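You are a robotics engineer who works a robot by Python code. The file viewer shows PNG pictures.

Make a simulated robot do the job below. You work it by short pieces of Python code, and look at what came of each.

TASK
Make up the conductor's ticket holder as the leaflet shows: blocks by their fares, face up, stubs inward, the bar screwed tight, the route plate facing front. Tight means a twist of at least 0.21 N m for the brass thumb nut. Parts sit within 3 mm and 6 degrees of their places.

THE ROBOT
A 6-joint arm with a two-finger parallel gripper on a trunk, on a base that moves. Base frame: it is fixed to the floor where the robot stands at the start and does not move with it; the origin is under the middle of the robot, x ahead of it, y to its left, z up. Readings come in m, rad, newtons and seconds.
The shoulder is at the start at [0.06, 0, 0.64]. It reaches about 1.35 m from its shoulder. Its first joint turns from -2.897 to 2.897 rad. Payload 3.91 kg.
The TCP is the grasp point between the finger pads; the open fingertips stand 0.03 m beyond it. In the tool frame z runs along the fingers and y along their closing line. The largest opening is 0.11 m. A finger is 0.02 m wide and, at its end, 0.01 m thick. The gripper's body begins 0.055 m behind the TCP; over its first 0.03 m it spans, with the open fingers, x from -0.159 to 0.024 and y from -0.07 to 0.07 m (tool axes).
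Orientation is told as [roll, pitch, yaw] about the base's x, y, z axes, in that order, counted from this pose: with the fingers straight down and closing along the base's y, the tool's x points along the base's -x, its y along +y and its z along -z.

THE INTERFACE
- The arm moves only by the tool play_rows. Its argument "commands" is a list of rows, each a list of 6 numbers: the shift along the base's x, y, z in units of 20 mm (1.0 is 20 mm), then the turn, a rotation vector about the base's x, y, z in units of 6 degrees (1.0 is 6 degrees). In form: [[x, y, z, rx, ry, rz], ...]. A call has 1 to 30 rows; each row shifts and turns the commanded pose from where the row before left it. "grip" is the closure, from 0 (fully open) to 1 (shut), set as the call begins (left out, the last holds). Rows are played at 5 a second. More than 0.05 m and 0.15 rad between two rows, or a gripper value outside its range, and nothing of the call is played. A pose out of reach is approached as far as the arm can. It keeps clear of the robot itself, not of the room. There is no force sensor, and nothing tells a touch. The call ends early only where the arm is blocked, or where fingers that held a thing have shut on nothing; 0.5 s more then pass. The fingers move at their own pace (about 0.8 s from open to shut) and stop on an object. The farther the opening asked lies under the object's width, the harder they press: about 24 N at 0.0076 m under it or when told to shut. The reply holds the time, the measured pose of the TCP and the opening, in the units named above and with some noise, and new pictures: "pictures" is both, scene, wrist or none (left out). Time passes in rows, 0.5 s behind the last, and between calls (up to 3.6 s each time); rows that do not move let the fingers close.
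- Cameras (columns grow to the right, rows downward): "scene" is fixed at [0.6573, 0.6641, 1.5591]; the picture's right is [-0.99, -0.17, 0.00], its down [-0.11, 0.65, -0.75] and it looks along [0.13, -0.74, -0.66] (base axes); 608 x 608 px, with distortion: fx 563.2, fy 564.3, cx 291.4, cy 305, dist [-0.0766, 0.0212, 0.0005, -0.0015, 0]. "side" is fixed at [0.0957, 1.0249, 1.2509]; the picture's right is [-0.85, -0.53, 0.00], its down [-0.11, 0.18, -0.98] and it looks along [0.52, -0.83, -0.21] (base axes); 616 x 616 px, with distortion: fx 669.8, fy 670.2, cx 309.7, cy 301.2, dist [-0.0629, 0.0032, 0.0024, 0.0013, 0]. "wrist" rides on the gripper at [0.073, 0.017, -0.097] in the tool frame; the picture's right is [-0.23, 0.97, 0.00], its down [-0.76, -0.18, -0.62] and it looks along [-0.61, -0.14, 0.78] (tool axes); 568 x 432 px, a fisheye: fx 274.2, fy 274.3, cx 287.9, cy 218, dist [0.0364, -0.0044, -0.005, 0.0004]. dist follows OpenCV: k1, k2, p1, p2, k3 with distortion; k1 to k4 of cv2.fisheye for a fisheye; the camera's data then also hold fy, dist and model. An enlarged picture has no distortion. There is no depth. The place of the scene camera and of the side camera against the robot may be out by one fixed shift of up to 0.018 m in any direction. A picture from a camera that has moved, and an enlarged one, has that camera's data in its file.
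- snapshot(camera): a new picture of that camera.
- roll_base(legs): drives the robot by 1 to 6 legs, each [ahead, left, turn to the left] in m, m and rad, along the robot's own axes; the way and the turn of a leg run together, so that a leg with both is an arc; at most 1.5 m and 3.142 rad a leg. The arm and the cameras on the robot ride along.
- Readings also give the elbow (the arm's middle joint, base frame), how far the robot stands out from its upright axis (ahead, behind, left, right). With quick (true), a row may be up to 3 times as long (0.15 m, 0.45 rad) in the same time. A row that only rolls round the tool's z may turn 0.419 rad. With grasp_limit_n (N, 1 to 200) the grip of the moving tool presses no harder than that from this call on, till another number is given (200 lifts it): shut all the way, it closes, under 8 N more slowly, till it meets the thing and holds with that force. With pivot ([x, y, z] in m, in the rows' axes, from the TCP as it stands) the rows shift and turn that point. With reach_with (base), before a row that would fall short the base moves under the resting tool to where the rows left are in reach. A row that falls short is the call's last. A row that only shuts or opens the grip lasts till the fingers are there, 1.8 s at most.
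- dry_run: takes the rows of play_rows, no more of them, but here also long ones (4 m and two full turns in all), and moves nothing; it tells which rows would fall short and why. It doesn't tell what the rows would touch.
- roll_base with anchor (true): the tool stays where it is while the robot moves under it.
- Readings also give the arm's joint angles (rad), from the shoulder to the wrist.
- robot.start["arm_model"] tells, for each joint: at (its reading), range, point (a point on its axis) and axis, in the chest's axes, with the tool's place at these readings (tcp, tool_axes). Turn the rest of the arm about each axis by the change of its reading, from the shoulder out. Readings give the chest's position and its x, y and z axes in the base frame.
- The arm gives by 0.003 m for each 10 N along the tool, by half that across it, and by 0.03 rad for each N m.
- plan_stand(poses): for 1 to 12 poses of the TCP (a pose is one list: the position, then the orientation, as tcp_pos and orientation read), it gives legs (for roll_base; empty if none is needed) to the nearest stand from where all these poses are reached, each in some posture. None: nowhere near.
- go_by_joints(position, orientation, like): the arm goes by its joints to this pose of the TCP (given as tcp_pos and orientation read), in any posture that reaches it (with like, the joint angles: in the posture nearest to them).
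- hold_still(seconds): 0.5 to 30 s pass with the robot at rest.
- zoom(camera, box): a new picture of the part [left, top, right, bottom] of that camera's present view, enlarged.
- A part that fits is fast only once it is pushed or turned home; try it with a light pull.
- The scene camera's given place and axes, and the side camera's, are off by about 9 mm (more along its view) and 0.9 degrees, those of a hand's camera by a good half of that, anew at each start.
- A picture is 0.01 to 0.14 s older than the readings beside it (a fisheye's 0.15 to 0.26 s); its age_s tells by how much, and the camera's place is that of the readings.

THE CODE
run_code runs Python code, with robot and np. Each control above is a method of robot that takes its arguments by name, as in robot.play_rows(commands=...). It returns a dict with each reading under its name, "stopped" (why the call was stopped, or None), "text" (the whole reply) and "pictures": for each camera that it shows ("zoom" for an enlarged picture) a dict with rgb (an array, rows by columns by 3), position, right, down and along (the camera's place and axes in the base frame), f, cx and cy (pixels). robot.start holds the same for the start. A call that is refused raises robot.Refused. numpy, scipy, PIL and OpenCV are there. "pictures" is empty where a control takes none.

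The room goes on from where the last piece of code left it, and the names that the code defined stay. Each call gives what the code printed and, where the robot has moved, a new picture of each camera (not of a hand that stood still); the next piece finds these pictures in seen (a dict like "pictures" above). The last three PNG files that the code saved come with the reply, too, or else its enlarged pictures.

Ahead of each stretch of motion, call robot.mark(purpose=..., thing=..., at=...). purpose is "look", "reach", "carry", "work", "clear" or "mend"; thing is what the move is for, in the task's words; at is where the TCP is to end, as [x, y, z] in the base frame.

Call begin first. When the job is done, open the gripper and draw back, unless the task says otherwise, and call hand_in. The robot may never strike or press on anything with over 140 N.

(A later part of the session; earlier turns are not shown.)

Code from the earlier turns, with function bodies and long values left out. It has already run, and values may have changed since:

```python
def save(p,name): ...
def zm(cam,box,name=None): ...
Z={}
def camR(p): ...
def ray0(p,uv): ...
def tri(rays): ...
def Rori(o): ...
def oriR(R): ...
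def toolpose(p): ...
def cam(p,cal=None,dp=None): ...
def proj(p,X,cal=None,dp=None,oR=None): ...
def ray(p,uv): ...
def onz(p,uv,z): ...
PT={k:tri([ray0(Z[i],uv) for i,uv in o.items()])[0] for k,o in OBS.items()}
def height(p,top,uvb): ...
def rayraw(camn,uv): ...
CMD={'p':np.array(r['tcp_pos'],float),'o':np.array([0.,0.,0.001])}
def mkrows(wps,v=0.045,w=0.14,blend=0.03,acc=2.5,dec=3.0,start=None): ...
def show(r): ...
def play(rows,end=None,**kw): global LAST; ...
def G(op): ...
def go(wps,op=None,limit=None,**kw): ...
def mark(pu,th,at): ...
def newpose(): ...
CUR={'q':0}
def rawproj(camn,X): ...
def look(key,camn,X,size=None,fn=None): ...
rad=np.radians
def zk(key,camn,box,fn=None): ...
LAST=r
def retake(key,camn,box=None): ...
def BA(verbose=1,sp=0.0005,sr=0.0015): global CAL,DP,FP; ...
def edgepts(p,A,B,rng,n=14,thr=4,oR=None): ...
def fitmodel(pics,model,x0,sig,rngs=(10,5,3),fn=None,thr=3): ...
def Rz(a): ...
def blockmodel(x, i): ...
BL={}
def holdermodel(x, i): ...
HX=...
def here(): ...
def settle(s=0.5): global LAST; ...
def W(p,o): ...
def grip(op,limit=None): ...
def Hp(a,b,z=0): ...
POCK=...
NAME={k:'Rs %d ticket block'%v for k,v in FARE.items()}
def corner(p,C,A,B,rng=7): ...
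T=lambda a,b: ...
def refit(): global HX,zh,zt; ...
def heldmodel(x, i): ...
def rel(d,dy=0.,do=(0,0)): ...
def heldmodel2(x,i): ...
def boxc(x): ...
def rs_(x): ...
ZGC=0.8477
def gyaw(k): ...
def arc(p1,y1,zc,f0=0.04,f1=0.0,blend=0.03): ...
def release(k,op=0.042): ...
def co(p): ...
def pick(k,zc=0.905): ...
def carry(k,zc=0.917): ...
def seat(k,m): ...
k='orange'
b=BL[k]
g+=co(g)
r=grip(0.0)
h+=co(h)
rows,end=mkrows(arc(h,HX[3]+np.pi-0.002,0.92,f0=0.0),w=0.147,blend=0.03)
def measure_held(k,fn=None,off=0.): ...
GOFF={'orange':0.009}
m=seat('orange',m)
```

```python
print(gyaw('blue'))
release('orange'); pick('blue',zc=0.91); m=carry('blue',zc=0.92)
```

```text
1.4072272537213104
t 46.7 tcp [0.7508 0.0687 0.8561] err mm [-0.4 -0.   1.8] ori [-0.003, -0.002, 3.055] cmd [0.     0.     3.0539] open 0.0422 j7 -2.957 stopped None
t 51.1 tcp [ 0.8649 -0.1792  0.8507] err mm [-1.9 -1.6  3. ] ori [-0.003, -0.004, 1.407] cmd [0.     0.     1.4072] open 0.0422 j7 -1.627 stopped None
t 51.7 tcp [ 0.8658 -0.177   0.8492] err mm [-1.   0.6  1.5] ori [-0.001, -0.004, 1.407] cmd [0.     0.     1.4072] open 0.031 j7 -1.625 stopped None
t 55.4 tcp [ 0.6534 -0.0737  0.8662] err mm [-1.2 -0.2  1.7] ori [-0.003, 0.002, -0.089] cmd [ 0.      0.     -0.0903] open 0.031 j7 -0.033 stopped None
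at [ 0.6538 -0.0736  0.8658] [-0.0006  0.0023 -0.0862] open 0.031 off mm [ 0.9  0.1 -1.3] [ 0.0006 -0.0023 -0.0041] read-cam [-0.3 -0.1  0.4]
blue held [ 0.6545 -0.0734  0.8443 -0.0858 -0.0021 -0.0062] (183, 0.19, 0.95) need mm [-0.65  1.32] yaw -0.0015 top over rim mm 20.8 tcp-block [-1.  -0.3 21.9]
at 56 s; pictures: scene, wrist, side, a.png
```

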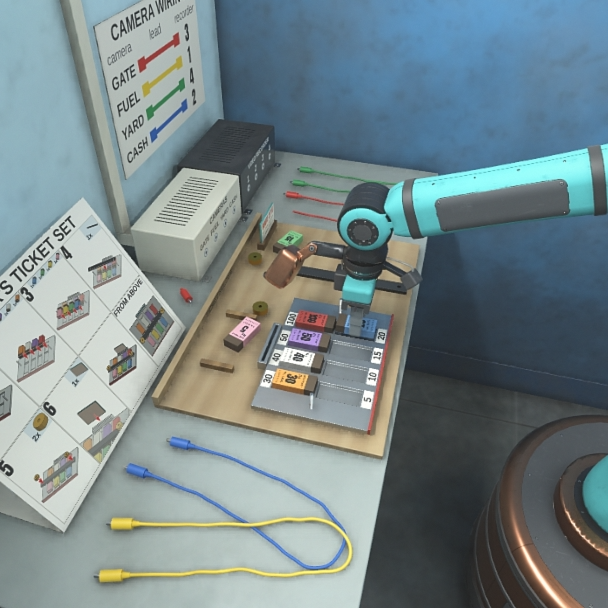

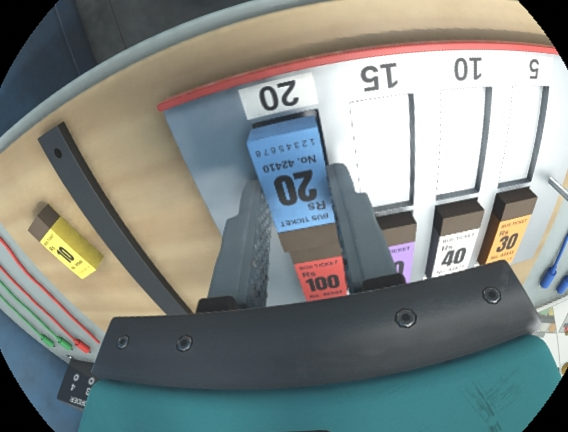

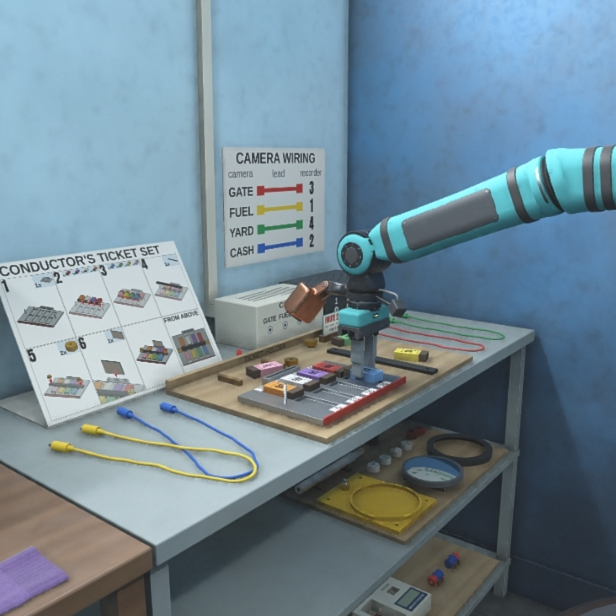

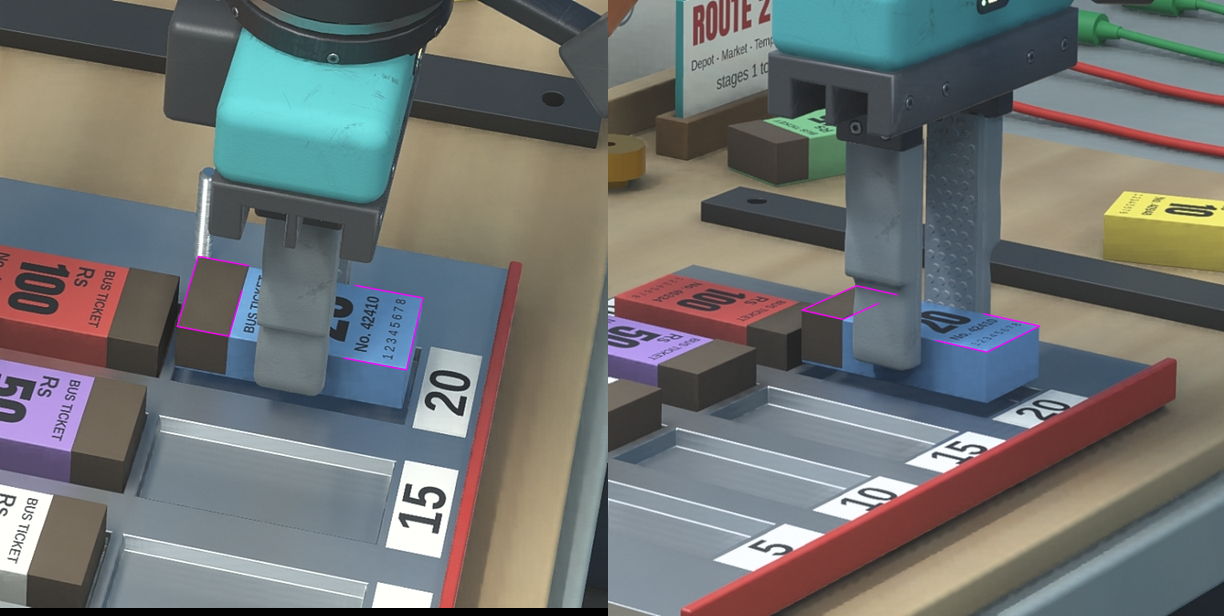

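```python
def ok(m): 
    assert -m[1][2]<0.0128 and np.abs(m[1][:2]).max()<0.0015 and abs(m[0][4])<0.03, 'not seated'
m=seat('blue',m); ok(m)
release('blue'); pick('green',zc=0.915); m=carry('green',zc=0.92)
```

```text
t 57.2 tcp [ 0.653  -0.0711  0.8583] err mm [-1.   1.   3.8] ori [-0.001, 0.0, -0.087] cmd [ 0.      0.     -0.0911] open 0.031 j7 -0.031 stopped None
blue held [ 0.6538 -0.072   0.8352 -0.0844 -0.0039 -0.0056] (186, 0.17, 0.96) need mm [ 0.   -0.07] yaw -0.0029 top over rim mm 11.7 tcp-block [-0.8  0.9 23.1]
t 57.7 tcp [ 0.652  -0.0712  0.8579] err mm [-2.   0.9  3.4] ori [0.0, 0.0, -0.095] cmd [ 0.      0.     -0.0911] open 0.0421 j7 -0.026 stopped None
t 61.1 tcp [ 0.8256 -0.3217  0.8503] err mm [-2.  -1.   2.6] ori [0.005, -0.002, 1.144] cmd [0.     0.     1.1452] open 0.0421 j7 -1.543 stopped None
t 61.9 tcp [ 0.8255 -0.3217  0.8499] err mm [-2.1 -1.   2.2] ori [0.005, -0.004, 1.144] cmd [0.     0.     1.1452] open 0.0308 j7 -1.545 stopped None
t 65.8 tcp [ 0.6573 -0.0237  0.8658] err mm [-1.7  0.3  1.3] ori [-0.004, 0.002, -0.093] cmd [ 0.      0.     -0.0903] open 0.0308 j7 0.056 stopped None
at [ 0.6593 -0.0247  0.8654] [-0.004   0.0052 -0.0902] open 0.0308 off mm [-0.3  0.6 -0.9] [ 0.004  -0.0052 -0.0001] read-cam [-0.7 -1.   0.8]
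green held [ 0.66   -0.0244  0.8451 -0.0634 -0.0343 -0.0126] (160, 0.42, 0.8) need mm [-1.82  2.14] yaw -0.0239 top over rim mm 21.6 tcp-block [-1.4 -1.3 21.1]
at 66 s; pictures: scene, wrist, side, b.png, a.png
```

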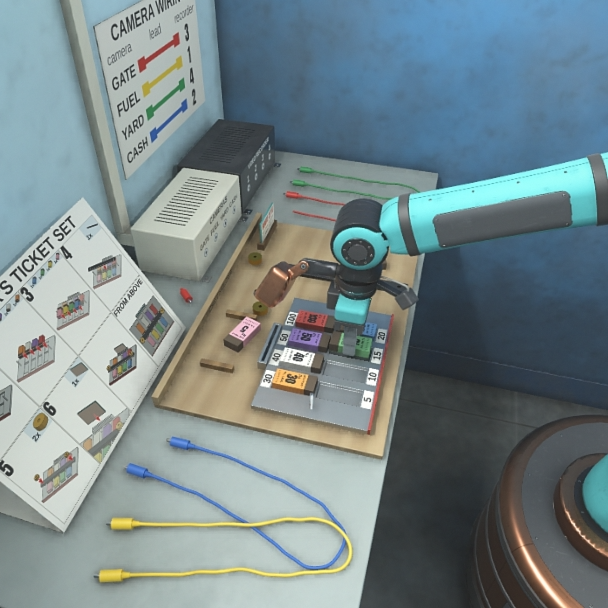

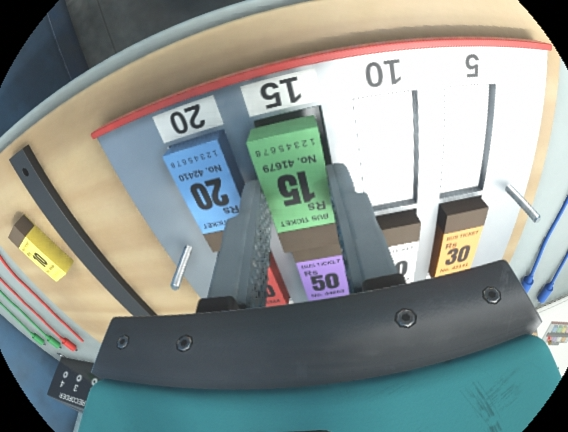

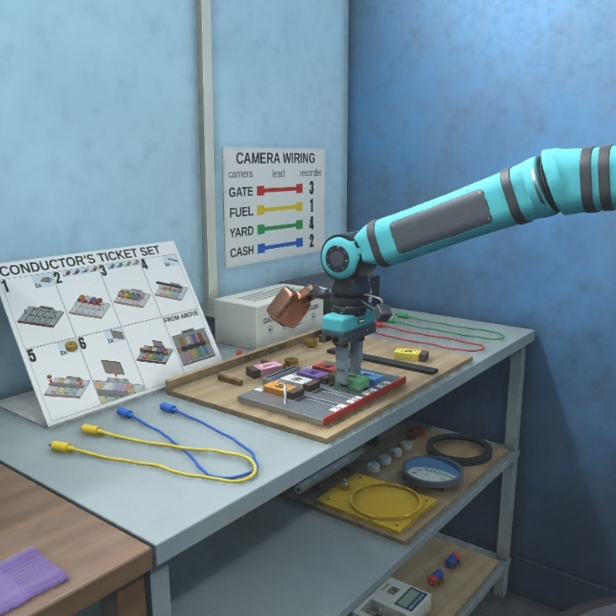

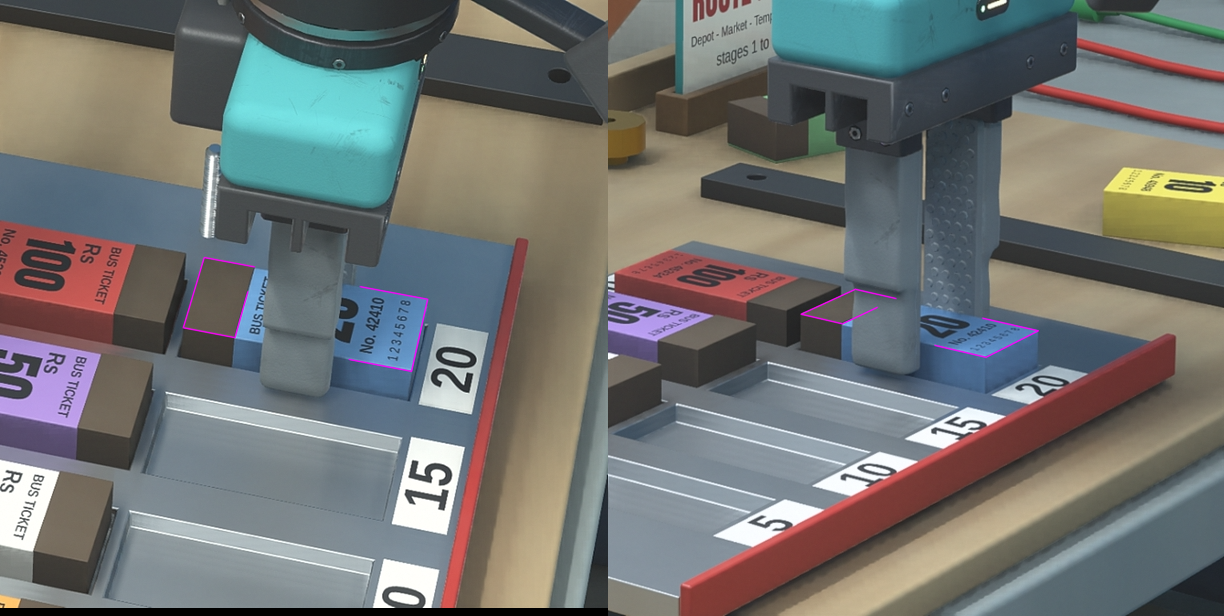

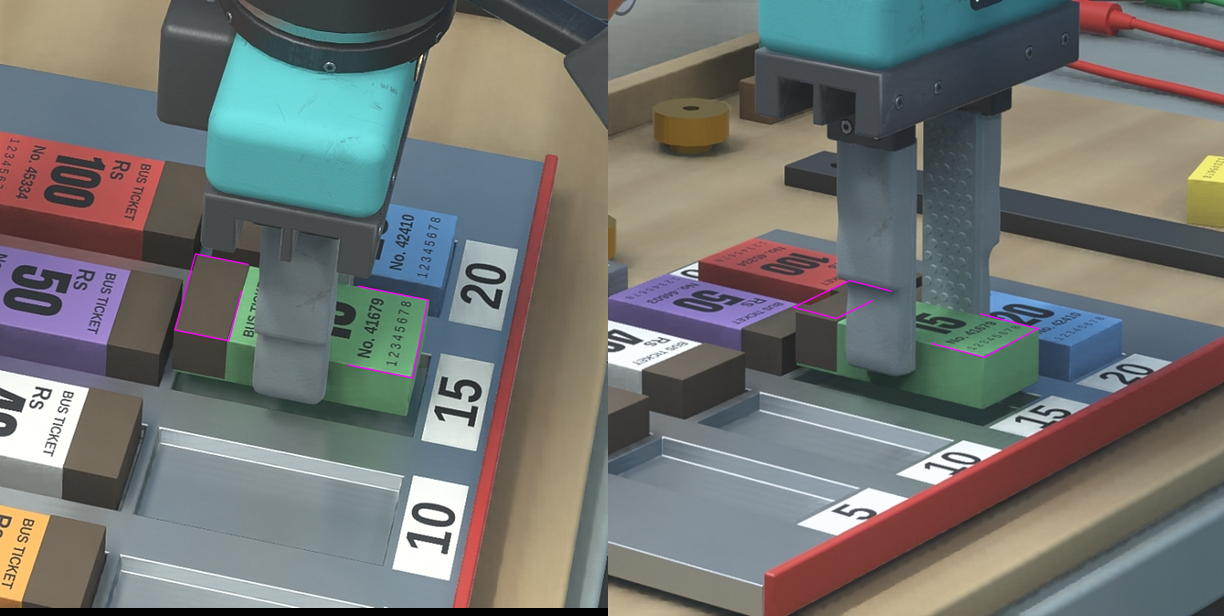

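```python
def measure_held(k,fn=None):
    t=np.array(LAST['tcp_pos']); sd=HX[3]+(np.pi if POCK[k][0]>0 else 0); t=t+Rz(sd)@[GOFF.get(k,0),0,0]
    look('sx','scene',t-[0,0,0.02]); look('dx','side',t-[0,0,0.02]); md=heldmodel if POCK[k][0]>0 else heldmodel2; S=[]
    for d0 in [(0,0,0),(0.001,0,-0.001),(-0.001,0,-0.001),(0.001,0.001,-0.002),(0,-0.001,0.001)]:
        x,e=fitmodel([Z['sx'],Z['dx']],md,np.r_[t-[0,0,0.021]+d0,sd,0,0],[.003,.003,.003,.001,.0005,.0005],rngs=(6,3))
        x,e=fitmodel([Z['sx'],Z['dx']],md,x,[.003,.003,.003,.01,.01,.003],rngs=(3,2)); S.append((-e[0]*e[2],x))
    x=min(S,key=lambda a:a[0])[1]; x,e=fitmodel([Z['sx'],Z['dx']],md,x,[.003,.003,.003,.01,.01,.001],rngs=(2,),fn=fn)
    d=Hp(*POCK[k])-x[:3]; print(k,'held',x,e,'need mm',np.round(d[:2]*1000,2),'yaw',round(sd-x[3],4),'top over rim mm',round(-d[2]*1000,1),'tcp-block',np.round((t-x[:3])*1000,1)); return x,d,sd-x[3]
m=measure_held('green','a.png')
```

```text
green held [ 0.66   -0.0255  0.844  -0.0906 -0.003  -0.0124] (179, 0.16, 0.98) need mm [-1.81  3.23] yaw 0.0032 top over rim mm 20.5 tcp-block [-1.4 -0.2 22.2]
at 66 s; pictures: a.png
```

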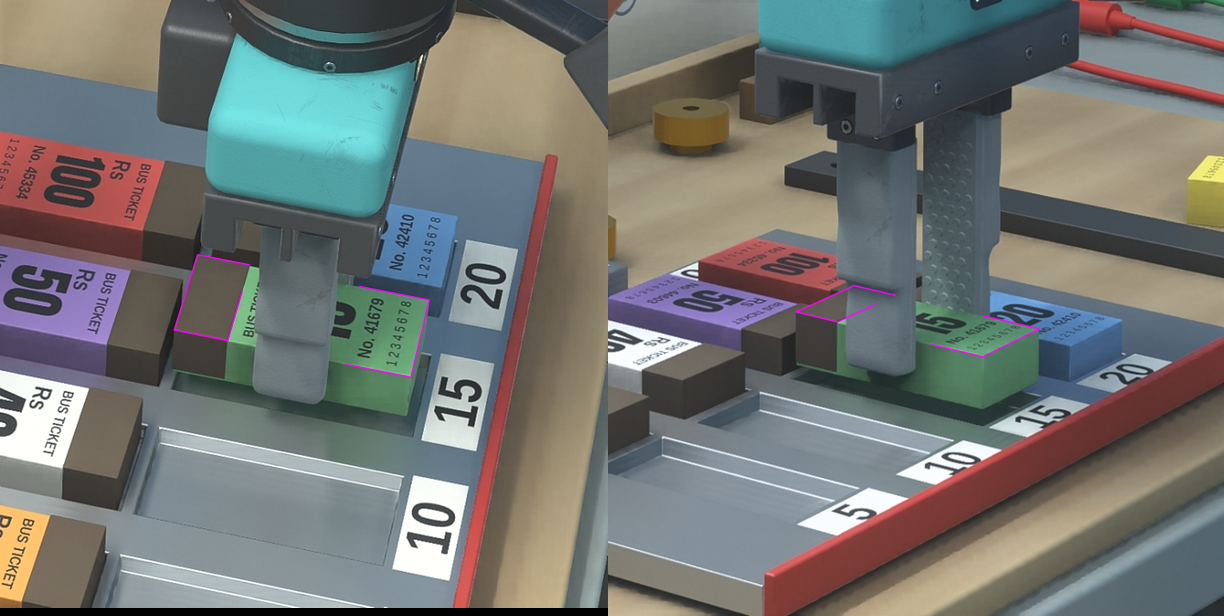

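```python
for i in range(3):
    settle(); print(LAST['t'],LAST['tcp_pos'],LAST['joint angles'],LAST['chest position'],LAST['robot x, y, heading']); m=measure_held('green')
save(Z['sx'],'a.png')
```

```text
at [ 0.6593 -0.0247  0.8654] [-0.004   0.0053 -0.0901] open 0.0308 off mm [-0.3  0.6 -0.9] [ 0.004  -0.0053 -0.0003] read-cam [-0.7 -1.   0.8]
66.8 [0.6586, -0.0257, 0.8662] [0.04, 0.042, 0.0, 1.904, -0.003, 1.196, 0.054] [0.0615, -0.0, 0.6389] [0.0001, 0.0004, -0.001]
green held [ 0.66   -0.0254  0.8439 -0.0906 -0.0029 -0.0124] (180, 0.17, 0.97) need mm [-1.83  3.22] yaw 0.0033 top over rim mm 20.5 tcp-block [-1.4 -0.3 22.3]
at [ 0.6593 -0.0247  0.8654] [-0.004   0.0052 -0.0901] open 0.0308 off mm [-0.3  0.6 -0.9] [ 0.004  -0.0052 -0.0002] read-cam [-0.7 -1.   0.8]
67.3 [0.6586, -0.0257, 0.8662] [0.04, 0.042, 0.0, 1.904, -0.003, 1.196, 0.054] [0.0615, -0.0, 0.6389] [0.0001, 0.0004, -0.001]
green held [ 0.66   -0.0255  0.8439 -0.0907 -0.0027 -0.012 ] (179, 0.16, 0.98) need mm [-1.83  3.24] yaw 0.0034 top over rim mm 20.5 tcp-block [-1.4 -0.2 22.3]
at [ 0.6593 -0.0247  0.8654] [-0.004   0.0052 -0.0901] open 0.0308 off mm [-0.3  0.6 -0.9] [ 0.004  -0.0052 -0.0003] read-cam [-0.7 -1.   0.8]
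67.8 [0.6586, -0.0257, 0.8662] [0.04, 0.042, 0.0, 1.904, -0.003, 1.196, 0.054] [0.0615, -0.0, 0.6389] [0.0001, 0.0004, -0.001]
green held [ 0.66   -0.0255  0.8439 -0.0905 -0.0028 -0.0119] (179, 0.15, 0.98) need mm [-1.83  3.23] yaw 0.0032 top over rim mm 20.5 tcp-block [-1.4 -0.2 22.3]
at 68 s; pictures: scene, wrist, side, a.png
```

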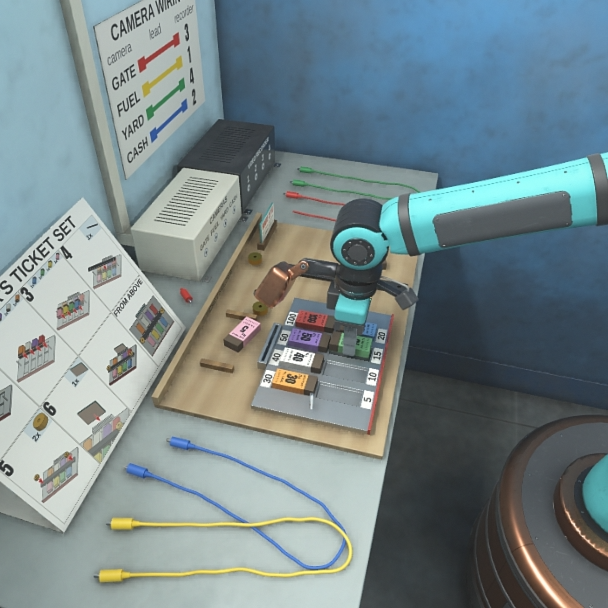

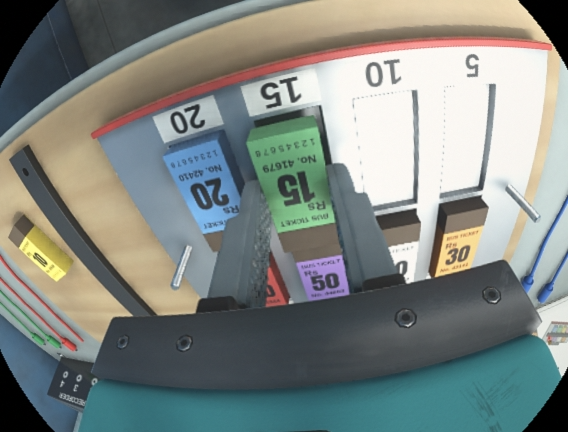

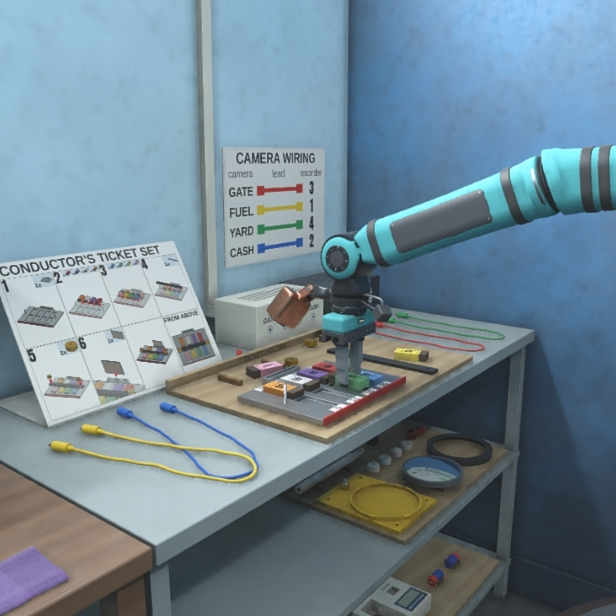

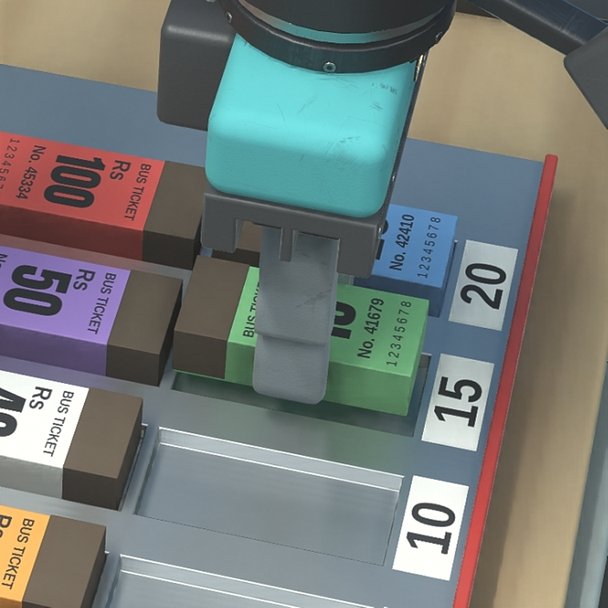

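```python
def align(k,m):
    x,d,dy=m
    go([rel([d[0],d[1],min(0,d[2]+0.019)],dy*0.5)],v=0.01); settle(); return measure_held(k,'a.png')
m=align('green',m)
if np.abs(m[1][:2]).max()<0.002: m=seat('green',m)
```

```text
t 68.6 tcp [ 0.6575 -0.0212  0.8652] err mm [ 0.3 -0.4  2.2] ori [-0.004, 0.002, -0.093] cmd [ 0.      0.     -0.0888] open 0.0308 j7 0.059 stopped None
at [ 0.6557 -0.0206  0.864 ] [-0.0028  0.0038 -0.0938] open 0.0308 off mm [ 1.4 -0.2 -0.9] [ 0.0028 -0.0038  0.005 ] read-cam [ 1.7 -0.4  1.2]
green held [ 0.6575 -0.0219  0.8433 -0.0905 -0.0025 -0.011 ] (181, 0.15, 0.99) need mm [ 0.72 -0.34] yaw 0.0031 top over rim mm 19.9 tcp-block [-0.1  0.9 21.9]
t 70.2 tcp [ 0.6574 -0.0206  0.8573] err mm [-0.5  0.6  3.4] ori [-0.004, 0.001, -0.093] cmd [ 0.      0.     -0.0872] open 0.0308 j7 0.058 stopped None
green held [ 0.6581 -0.0221  0.8352 -0.0904 -0.0036 -0.0127] (173, 0.17, 0.99) need mm [ 0.07 -0.09] yaw 0.003 top over rim mm 11.8 tcp-block [-0.7  1.5 22.1]
at 70 s; pictures: scene, wrist, side, a.png, b.png
```

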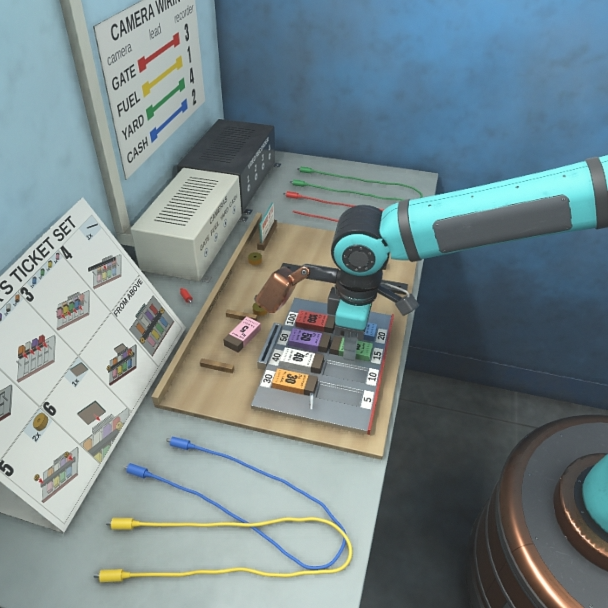

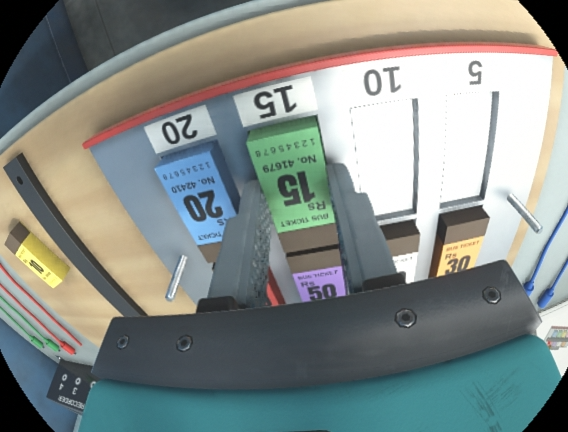

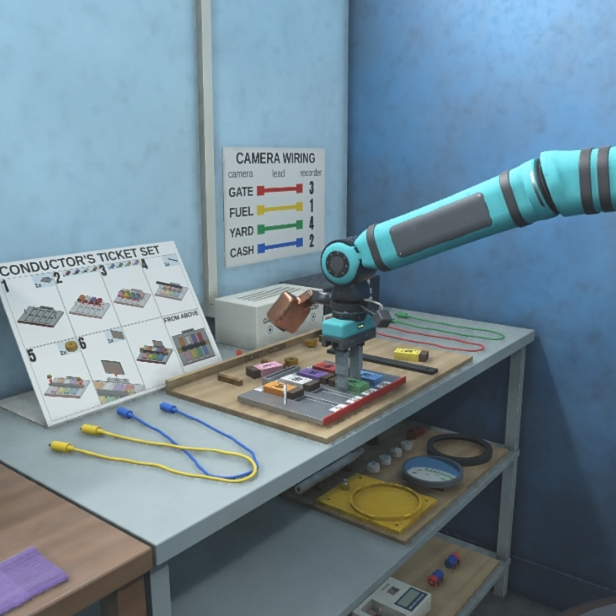

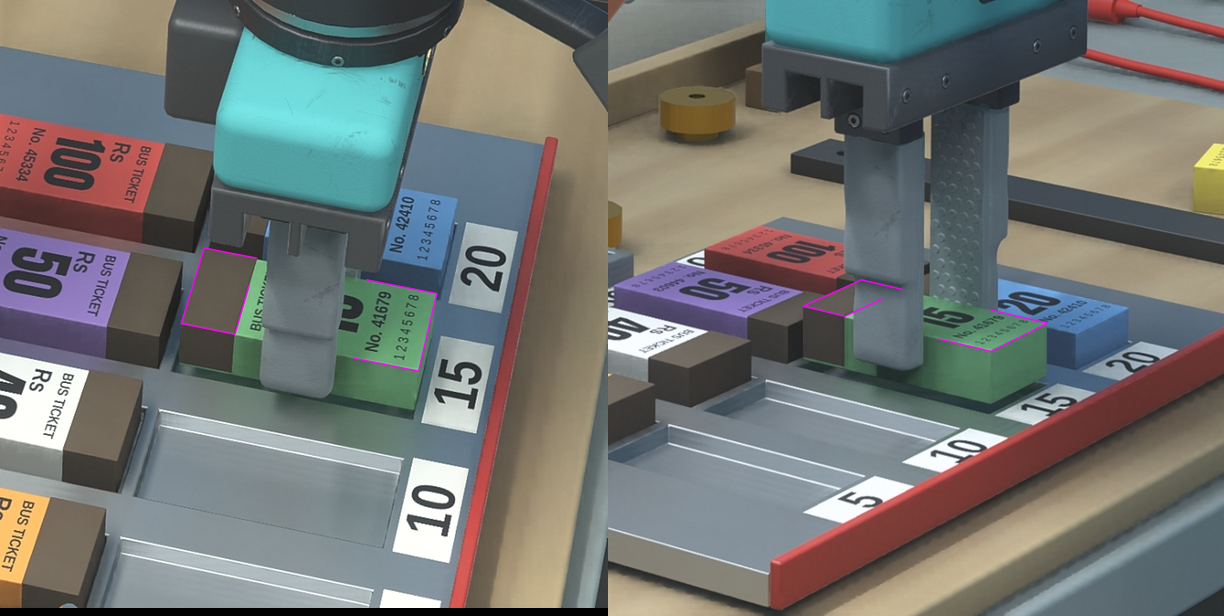

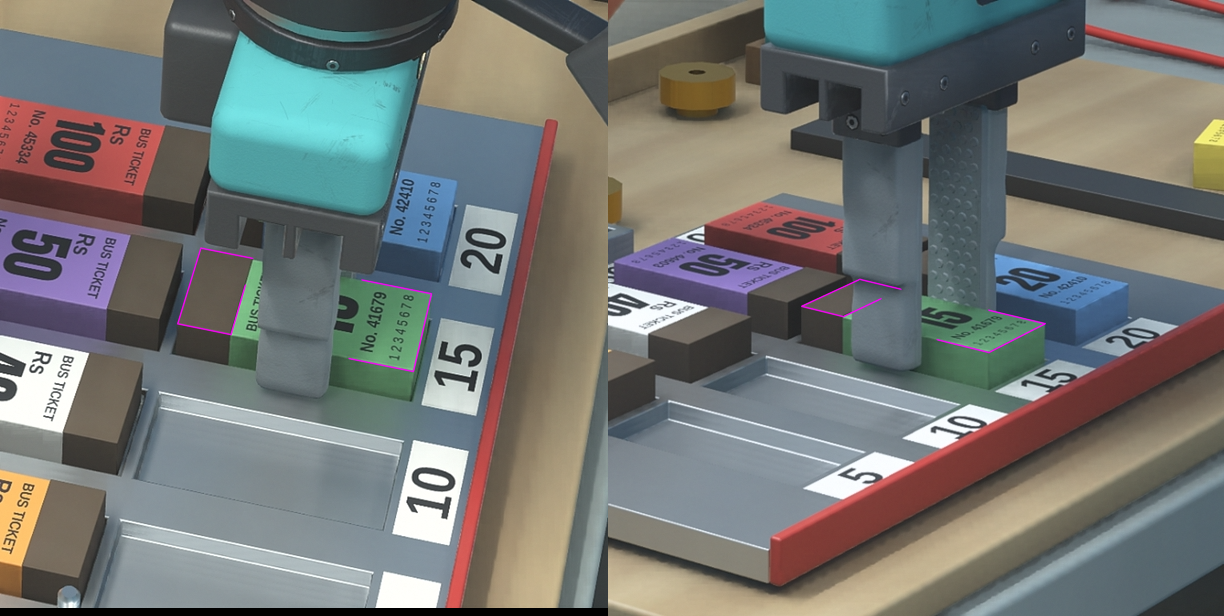

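```python
ok(m)
look('dy','side',BL['yellow'][:3]); x,e=fitmodel([Z['dy']],blockmodel,BL['yellow'],[.003,.003,1e-6,.03,1e-5,1e-5,1e-5],rngs=(4,3,2)); print(x,e,BL['yellow'],gyaw('yellow'))
assert np.linalg.norm((x-BL['yellow'])[:2])<0.002
def co(p): return np.array([0.0008,-(0.0012+0.006*p[1]),0.])
release('green'); pick('yellow',zc=0.91); m=carry('yellow',zc=0.92)
```

```text
[ 0.6466 -0.2861  0.828  -2.9133  0.0705  0.0323  0.0163] (98, 0.43, 0.83) [ 0.6466 -0.2864  0.828  -2.926   0.0705  0.0323  0.0163] -2.9259646569128197
t 70.7 tcp [ 0.6573 -0.0214  0.8556] err mm [-0.6 -0.2  1.7] ori [-0.002, 0.002, -0.093] cmd [ 0.      0.     -0.0872] open 0.0423 j7 0.058 stopped None
t 76.8 tcp [ 0.6467 -0.2859  0.8491] err mm [-0.7 -0.   1.4] ori [-0.002, -0.002, -2.923] cmd [ 0.     0.    -2.926] open 0.0423 j7 2.47 stopped None
t 77.6 tcp [ 0.6456 -0.285   0.8492] err mm [-1.8  0.9  1.5] ori [-0.003, -0.004, -2.922] cmd [ 0.     0.    -2.926] open 0.0309 j7 2.471 stopped None
t 83.6 tcp [0.6628 0.028  0.8661] err mm [-0.6  1.8  1.6] ori [0.006, 0.001, -0.095] cmd [ 0.      0.     -0.0903] open 0.0309 j7 0.136 stopped None
at [0.662  0.0259 0.8654] [ 0.0056 -0.0019 -0.0932] open 0.0309 off mm [ 1.4  0.3 -0.9] [-0.0056  0.0019  0.0029] read-cam [0.3 0.1 0. ]
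yellow held [ 0.6625  0.0265  0.845  -0.0953 -0.0074 -0.0046] (173, 0.21, 0.96) need mm [0.07 1.04] yaw 0.008 top over rim mm 21.6 tcp-block [-0.2 -0.5 20.4]
at 84 s; pictures: scene, wrist, side, a.png
```

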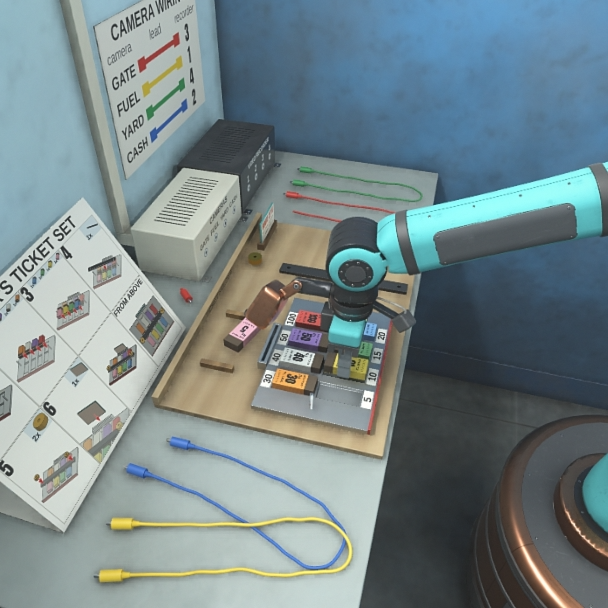

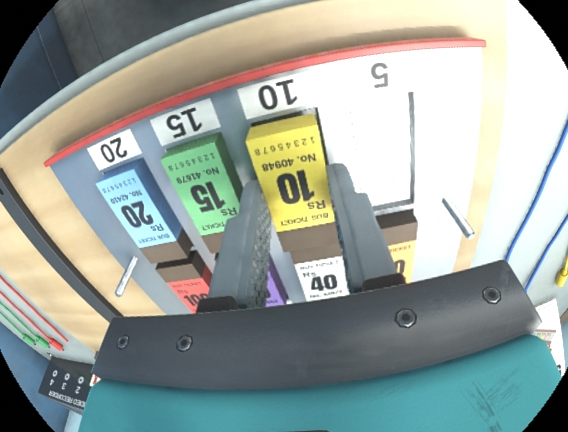

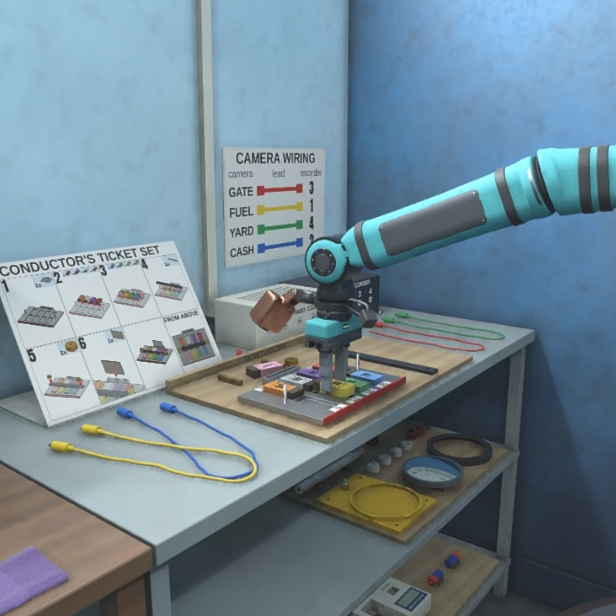

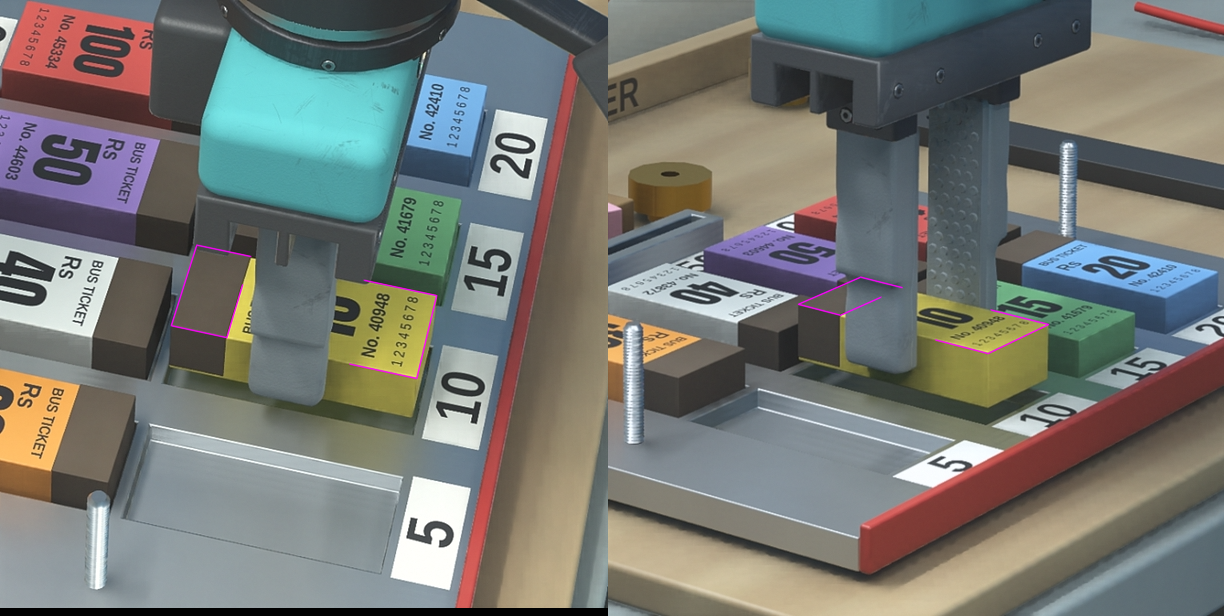

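```python
m=seat('yellow',m); ok(m)
release('yellow'); pick('pink',zc=0.90); m=carry('pink',zc=0.915)
```

```text
t 85.3 tcp [0.6638 0.0273 0.8568] err mm [0.4 0.  3.1] ori [0.005, -0.005, -0.094] cmd [ 0.      0.     -0.0863] open 0.0309 j7 0.136 stopped None
yellow held [ 0.6627  0.0276  0.8352 -0.0945 -0.0066  0.0002] (174, 0.19, 0.98) need mm [-0.1   0.02] yaw 0.0072 top over rim mm 11.8 tcp-block [ 1.1 -0.3 21.6]
t 85.8 tcp [0.6633 0.0272 0.8557] err mm [-0.1 -0.1  2. ] ori [0.002, 0.003, -0.095] cmd [ 0.      0.     -0.0863] open 0.0418 j7 0.138 stopped None
t 89.1 tcp [ 0.8571 -0.0311  0.8488] err mm [-1.2  0.6  1.1] ori [0.006, 0.005, 1.163] cmd [0.    0.    1.167] open 0.0422 j7 -1.204 stopped None
t 89.6 tcp [ 0.8568 -0.0314  0.8492] err mm [-1.5  0.3  1.5] ori [0.001, -0.002, 1.163] cmd [0.    0.    1.167] open 0.031 j7 -1.206 stopped None
t 92.9 tcp [0.6671 0.0752 0.8653] err mm [-0.6 -0.5  0.8] ori [0.001, 0.0, -0.088] cmd [ 0.      0.     -0.0903] open 0.031 j7 0.215 stopped None
at [0.6654 0.0763 0.8647] [-0.0003 -0.0001 -0.0884] open 0.031 off mm [ 2.4 -0.5 -0.2] [ 0.0003  0.0001 -0.0019] read-cam [ 1.6 -1.   0.3]
pink held [ 0.6676  0.0761  0.8454 -0.0812 -0.0088 -0.0123] (167, 0.16, 0.92) need mm [-0.7   1.27] yaw -0.0061 top over rim mm 21.9 tcp-block [-0.6 -0.8 19.6]
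at 93 s; pictures: scene, wrist, side, b.png, a.png
```

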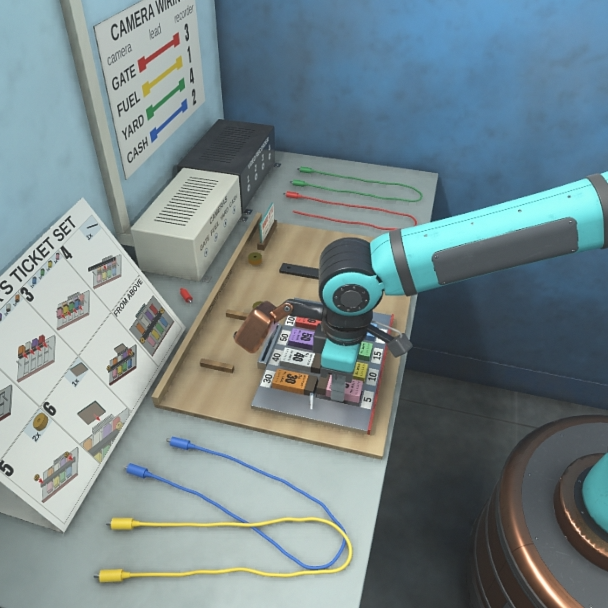

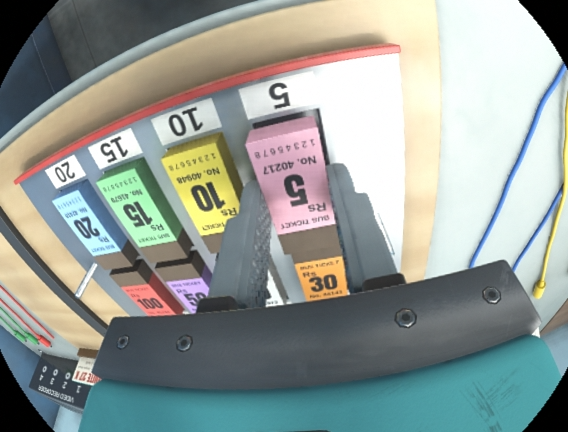

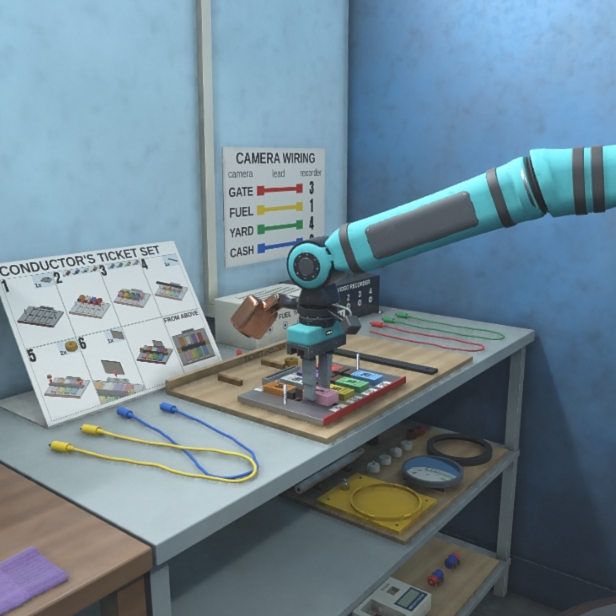

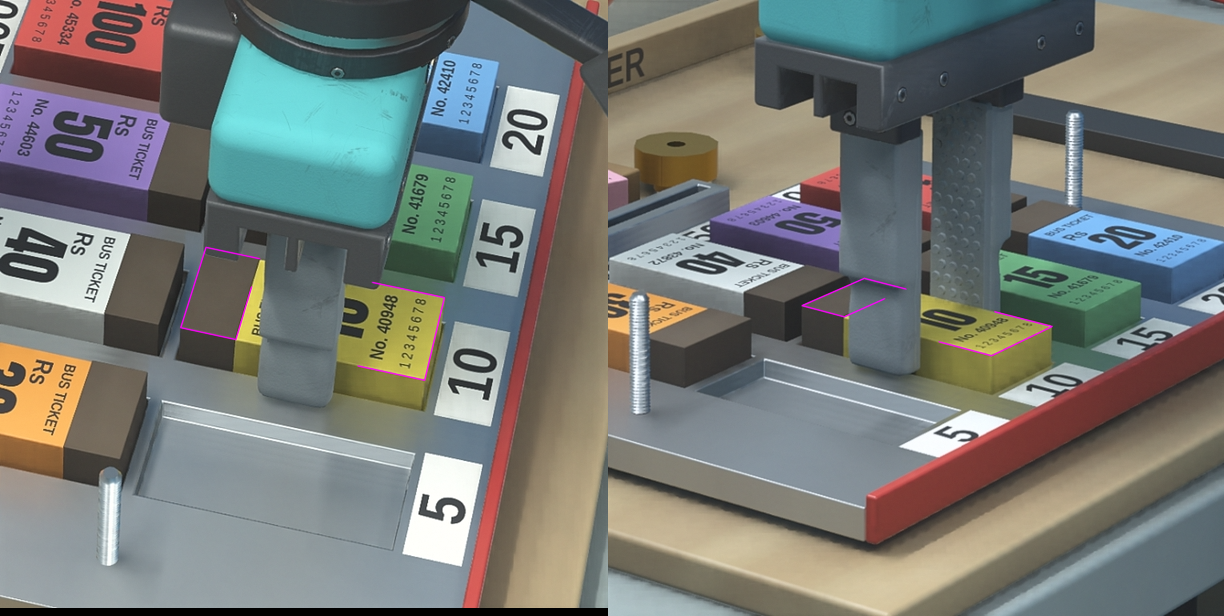

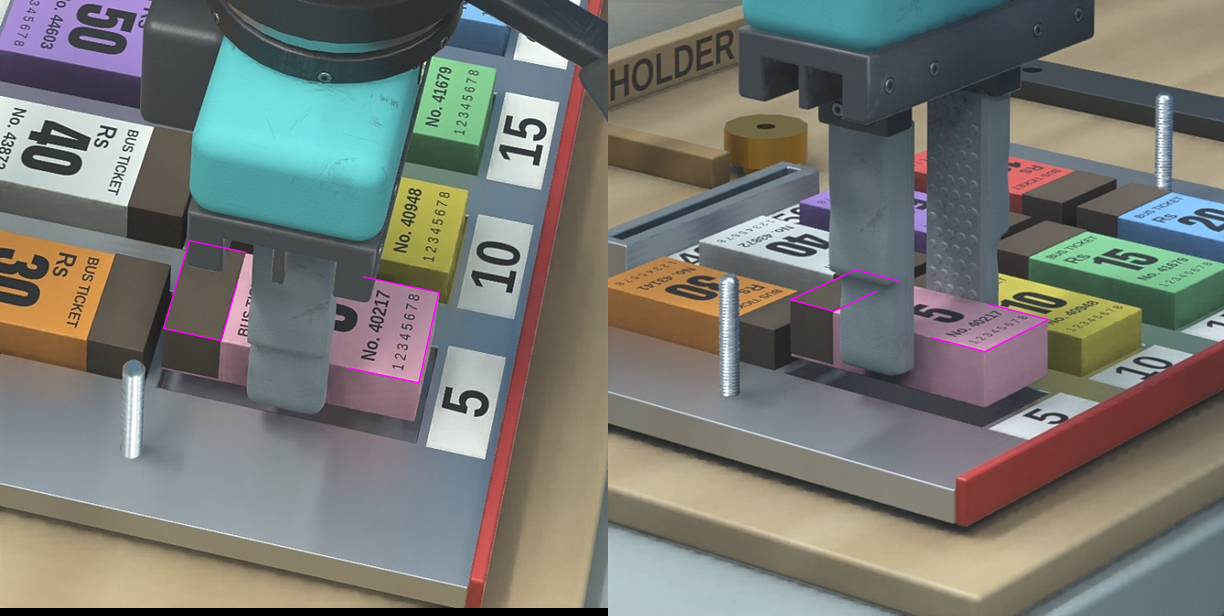

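```python
m=seat('pink',m); ok(m)
def barmodel(x,i):  # x,y,ztop,yaw,L,W,T
    L,W_=x[4]/2,x[5]/2; T=lambda a,b,c=0:x[:3]+Rz(x[3])@np.array([a,b,c]); E=[(T(-L,-W_),T(-L,W_)),(T(L,-W_),T(L,W_))]
    for a,b in [(-L,-0.06),(0.06,L)]:
        E+=[(T(a,W_),T(b,W_)),(T(a,-W_),T(b,-W_)),(T(a,W_,-x[6]),T(b,W_,-x[6]))]
    return E
c=(PT['hole1']+PT['hole2'])/2; d=PT['hole1']-PT['hole2']; print(c,np.arctan2(d[1],d[0]),np.linalg.norm(d))
for uv in [(254,404),(234,448)]: print(Rz(rad(5))@(onz(Z['s1'],uv,c[2])-c))
BAR,e=fitmodel([Z['s1'],Z['s2'],Z['d3']],barmodel,np.r_[c,np.arctan2(d[1],d[0]),0.262,0.027,0.007],[.002,.002,.001,.02,.002,.002,.001],rngs=(6,3,2),fn='a.png'); print(BAR,e)
```

```text
t 94.4 tcp [0.6653 0.0762 0.8544] err mm [-1.7 -0.8  1. ] ori [0.002, -0.001, -0.099] cmd [ 0.      0.     -0.0934] open 0.031 j7 0.225 stopped None
pink held [ 0.6664  0.0774  0.8354 -0.0895 -0.0093 -0.0139] (160, 0.19, 0.96) need mm [ 0.53 -0.04] yaw 0.0022 top over rim mm 11.9 tcp-block [-1.1 -1.2 19. ]
[ 0.6949 -0.2292  0.8182] -0.08740529979490173 0.23053256200207153
[ 0.1321 -0.0124  0.    ]
[0.132  0.0134 0.    ]
[ 0.695  -0.2294  0.8181 -0.0869  0.2646  0.0262  0.0074] (166, 0.12, 0.93)
at 94 s; pictures: scene, wrist, side, b.png, a.png
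```

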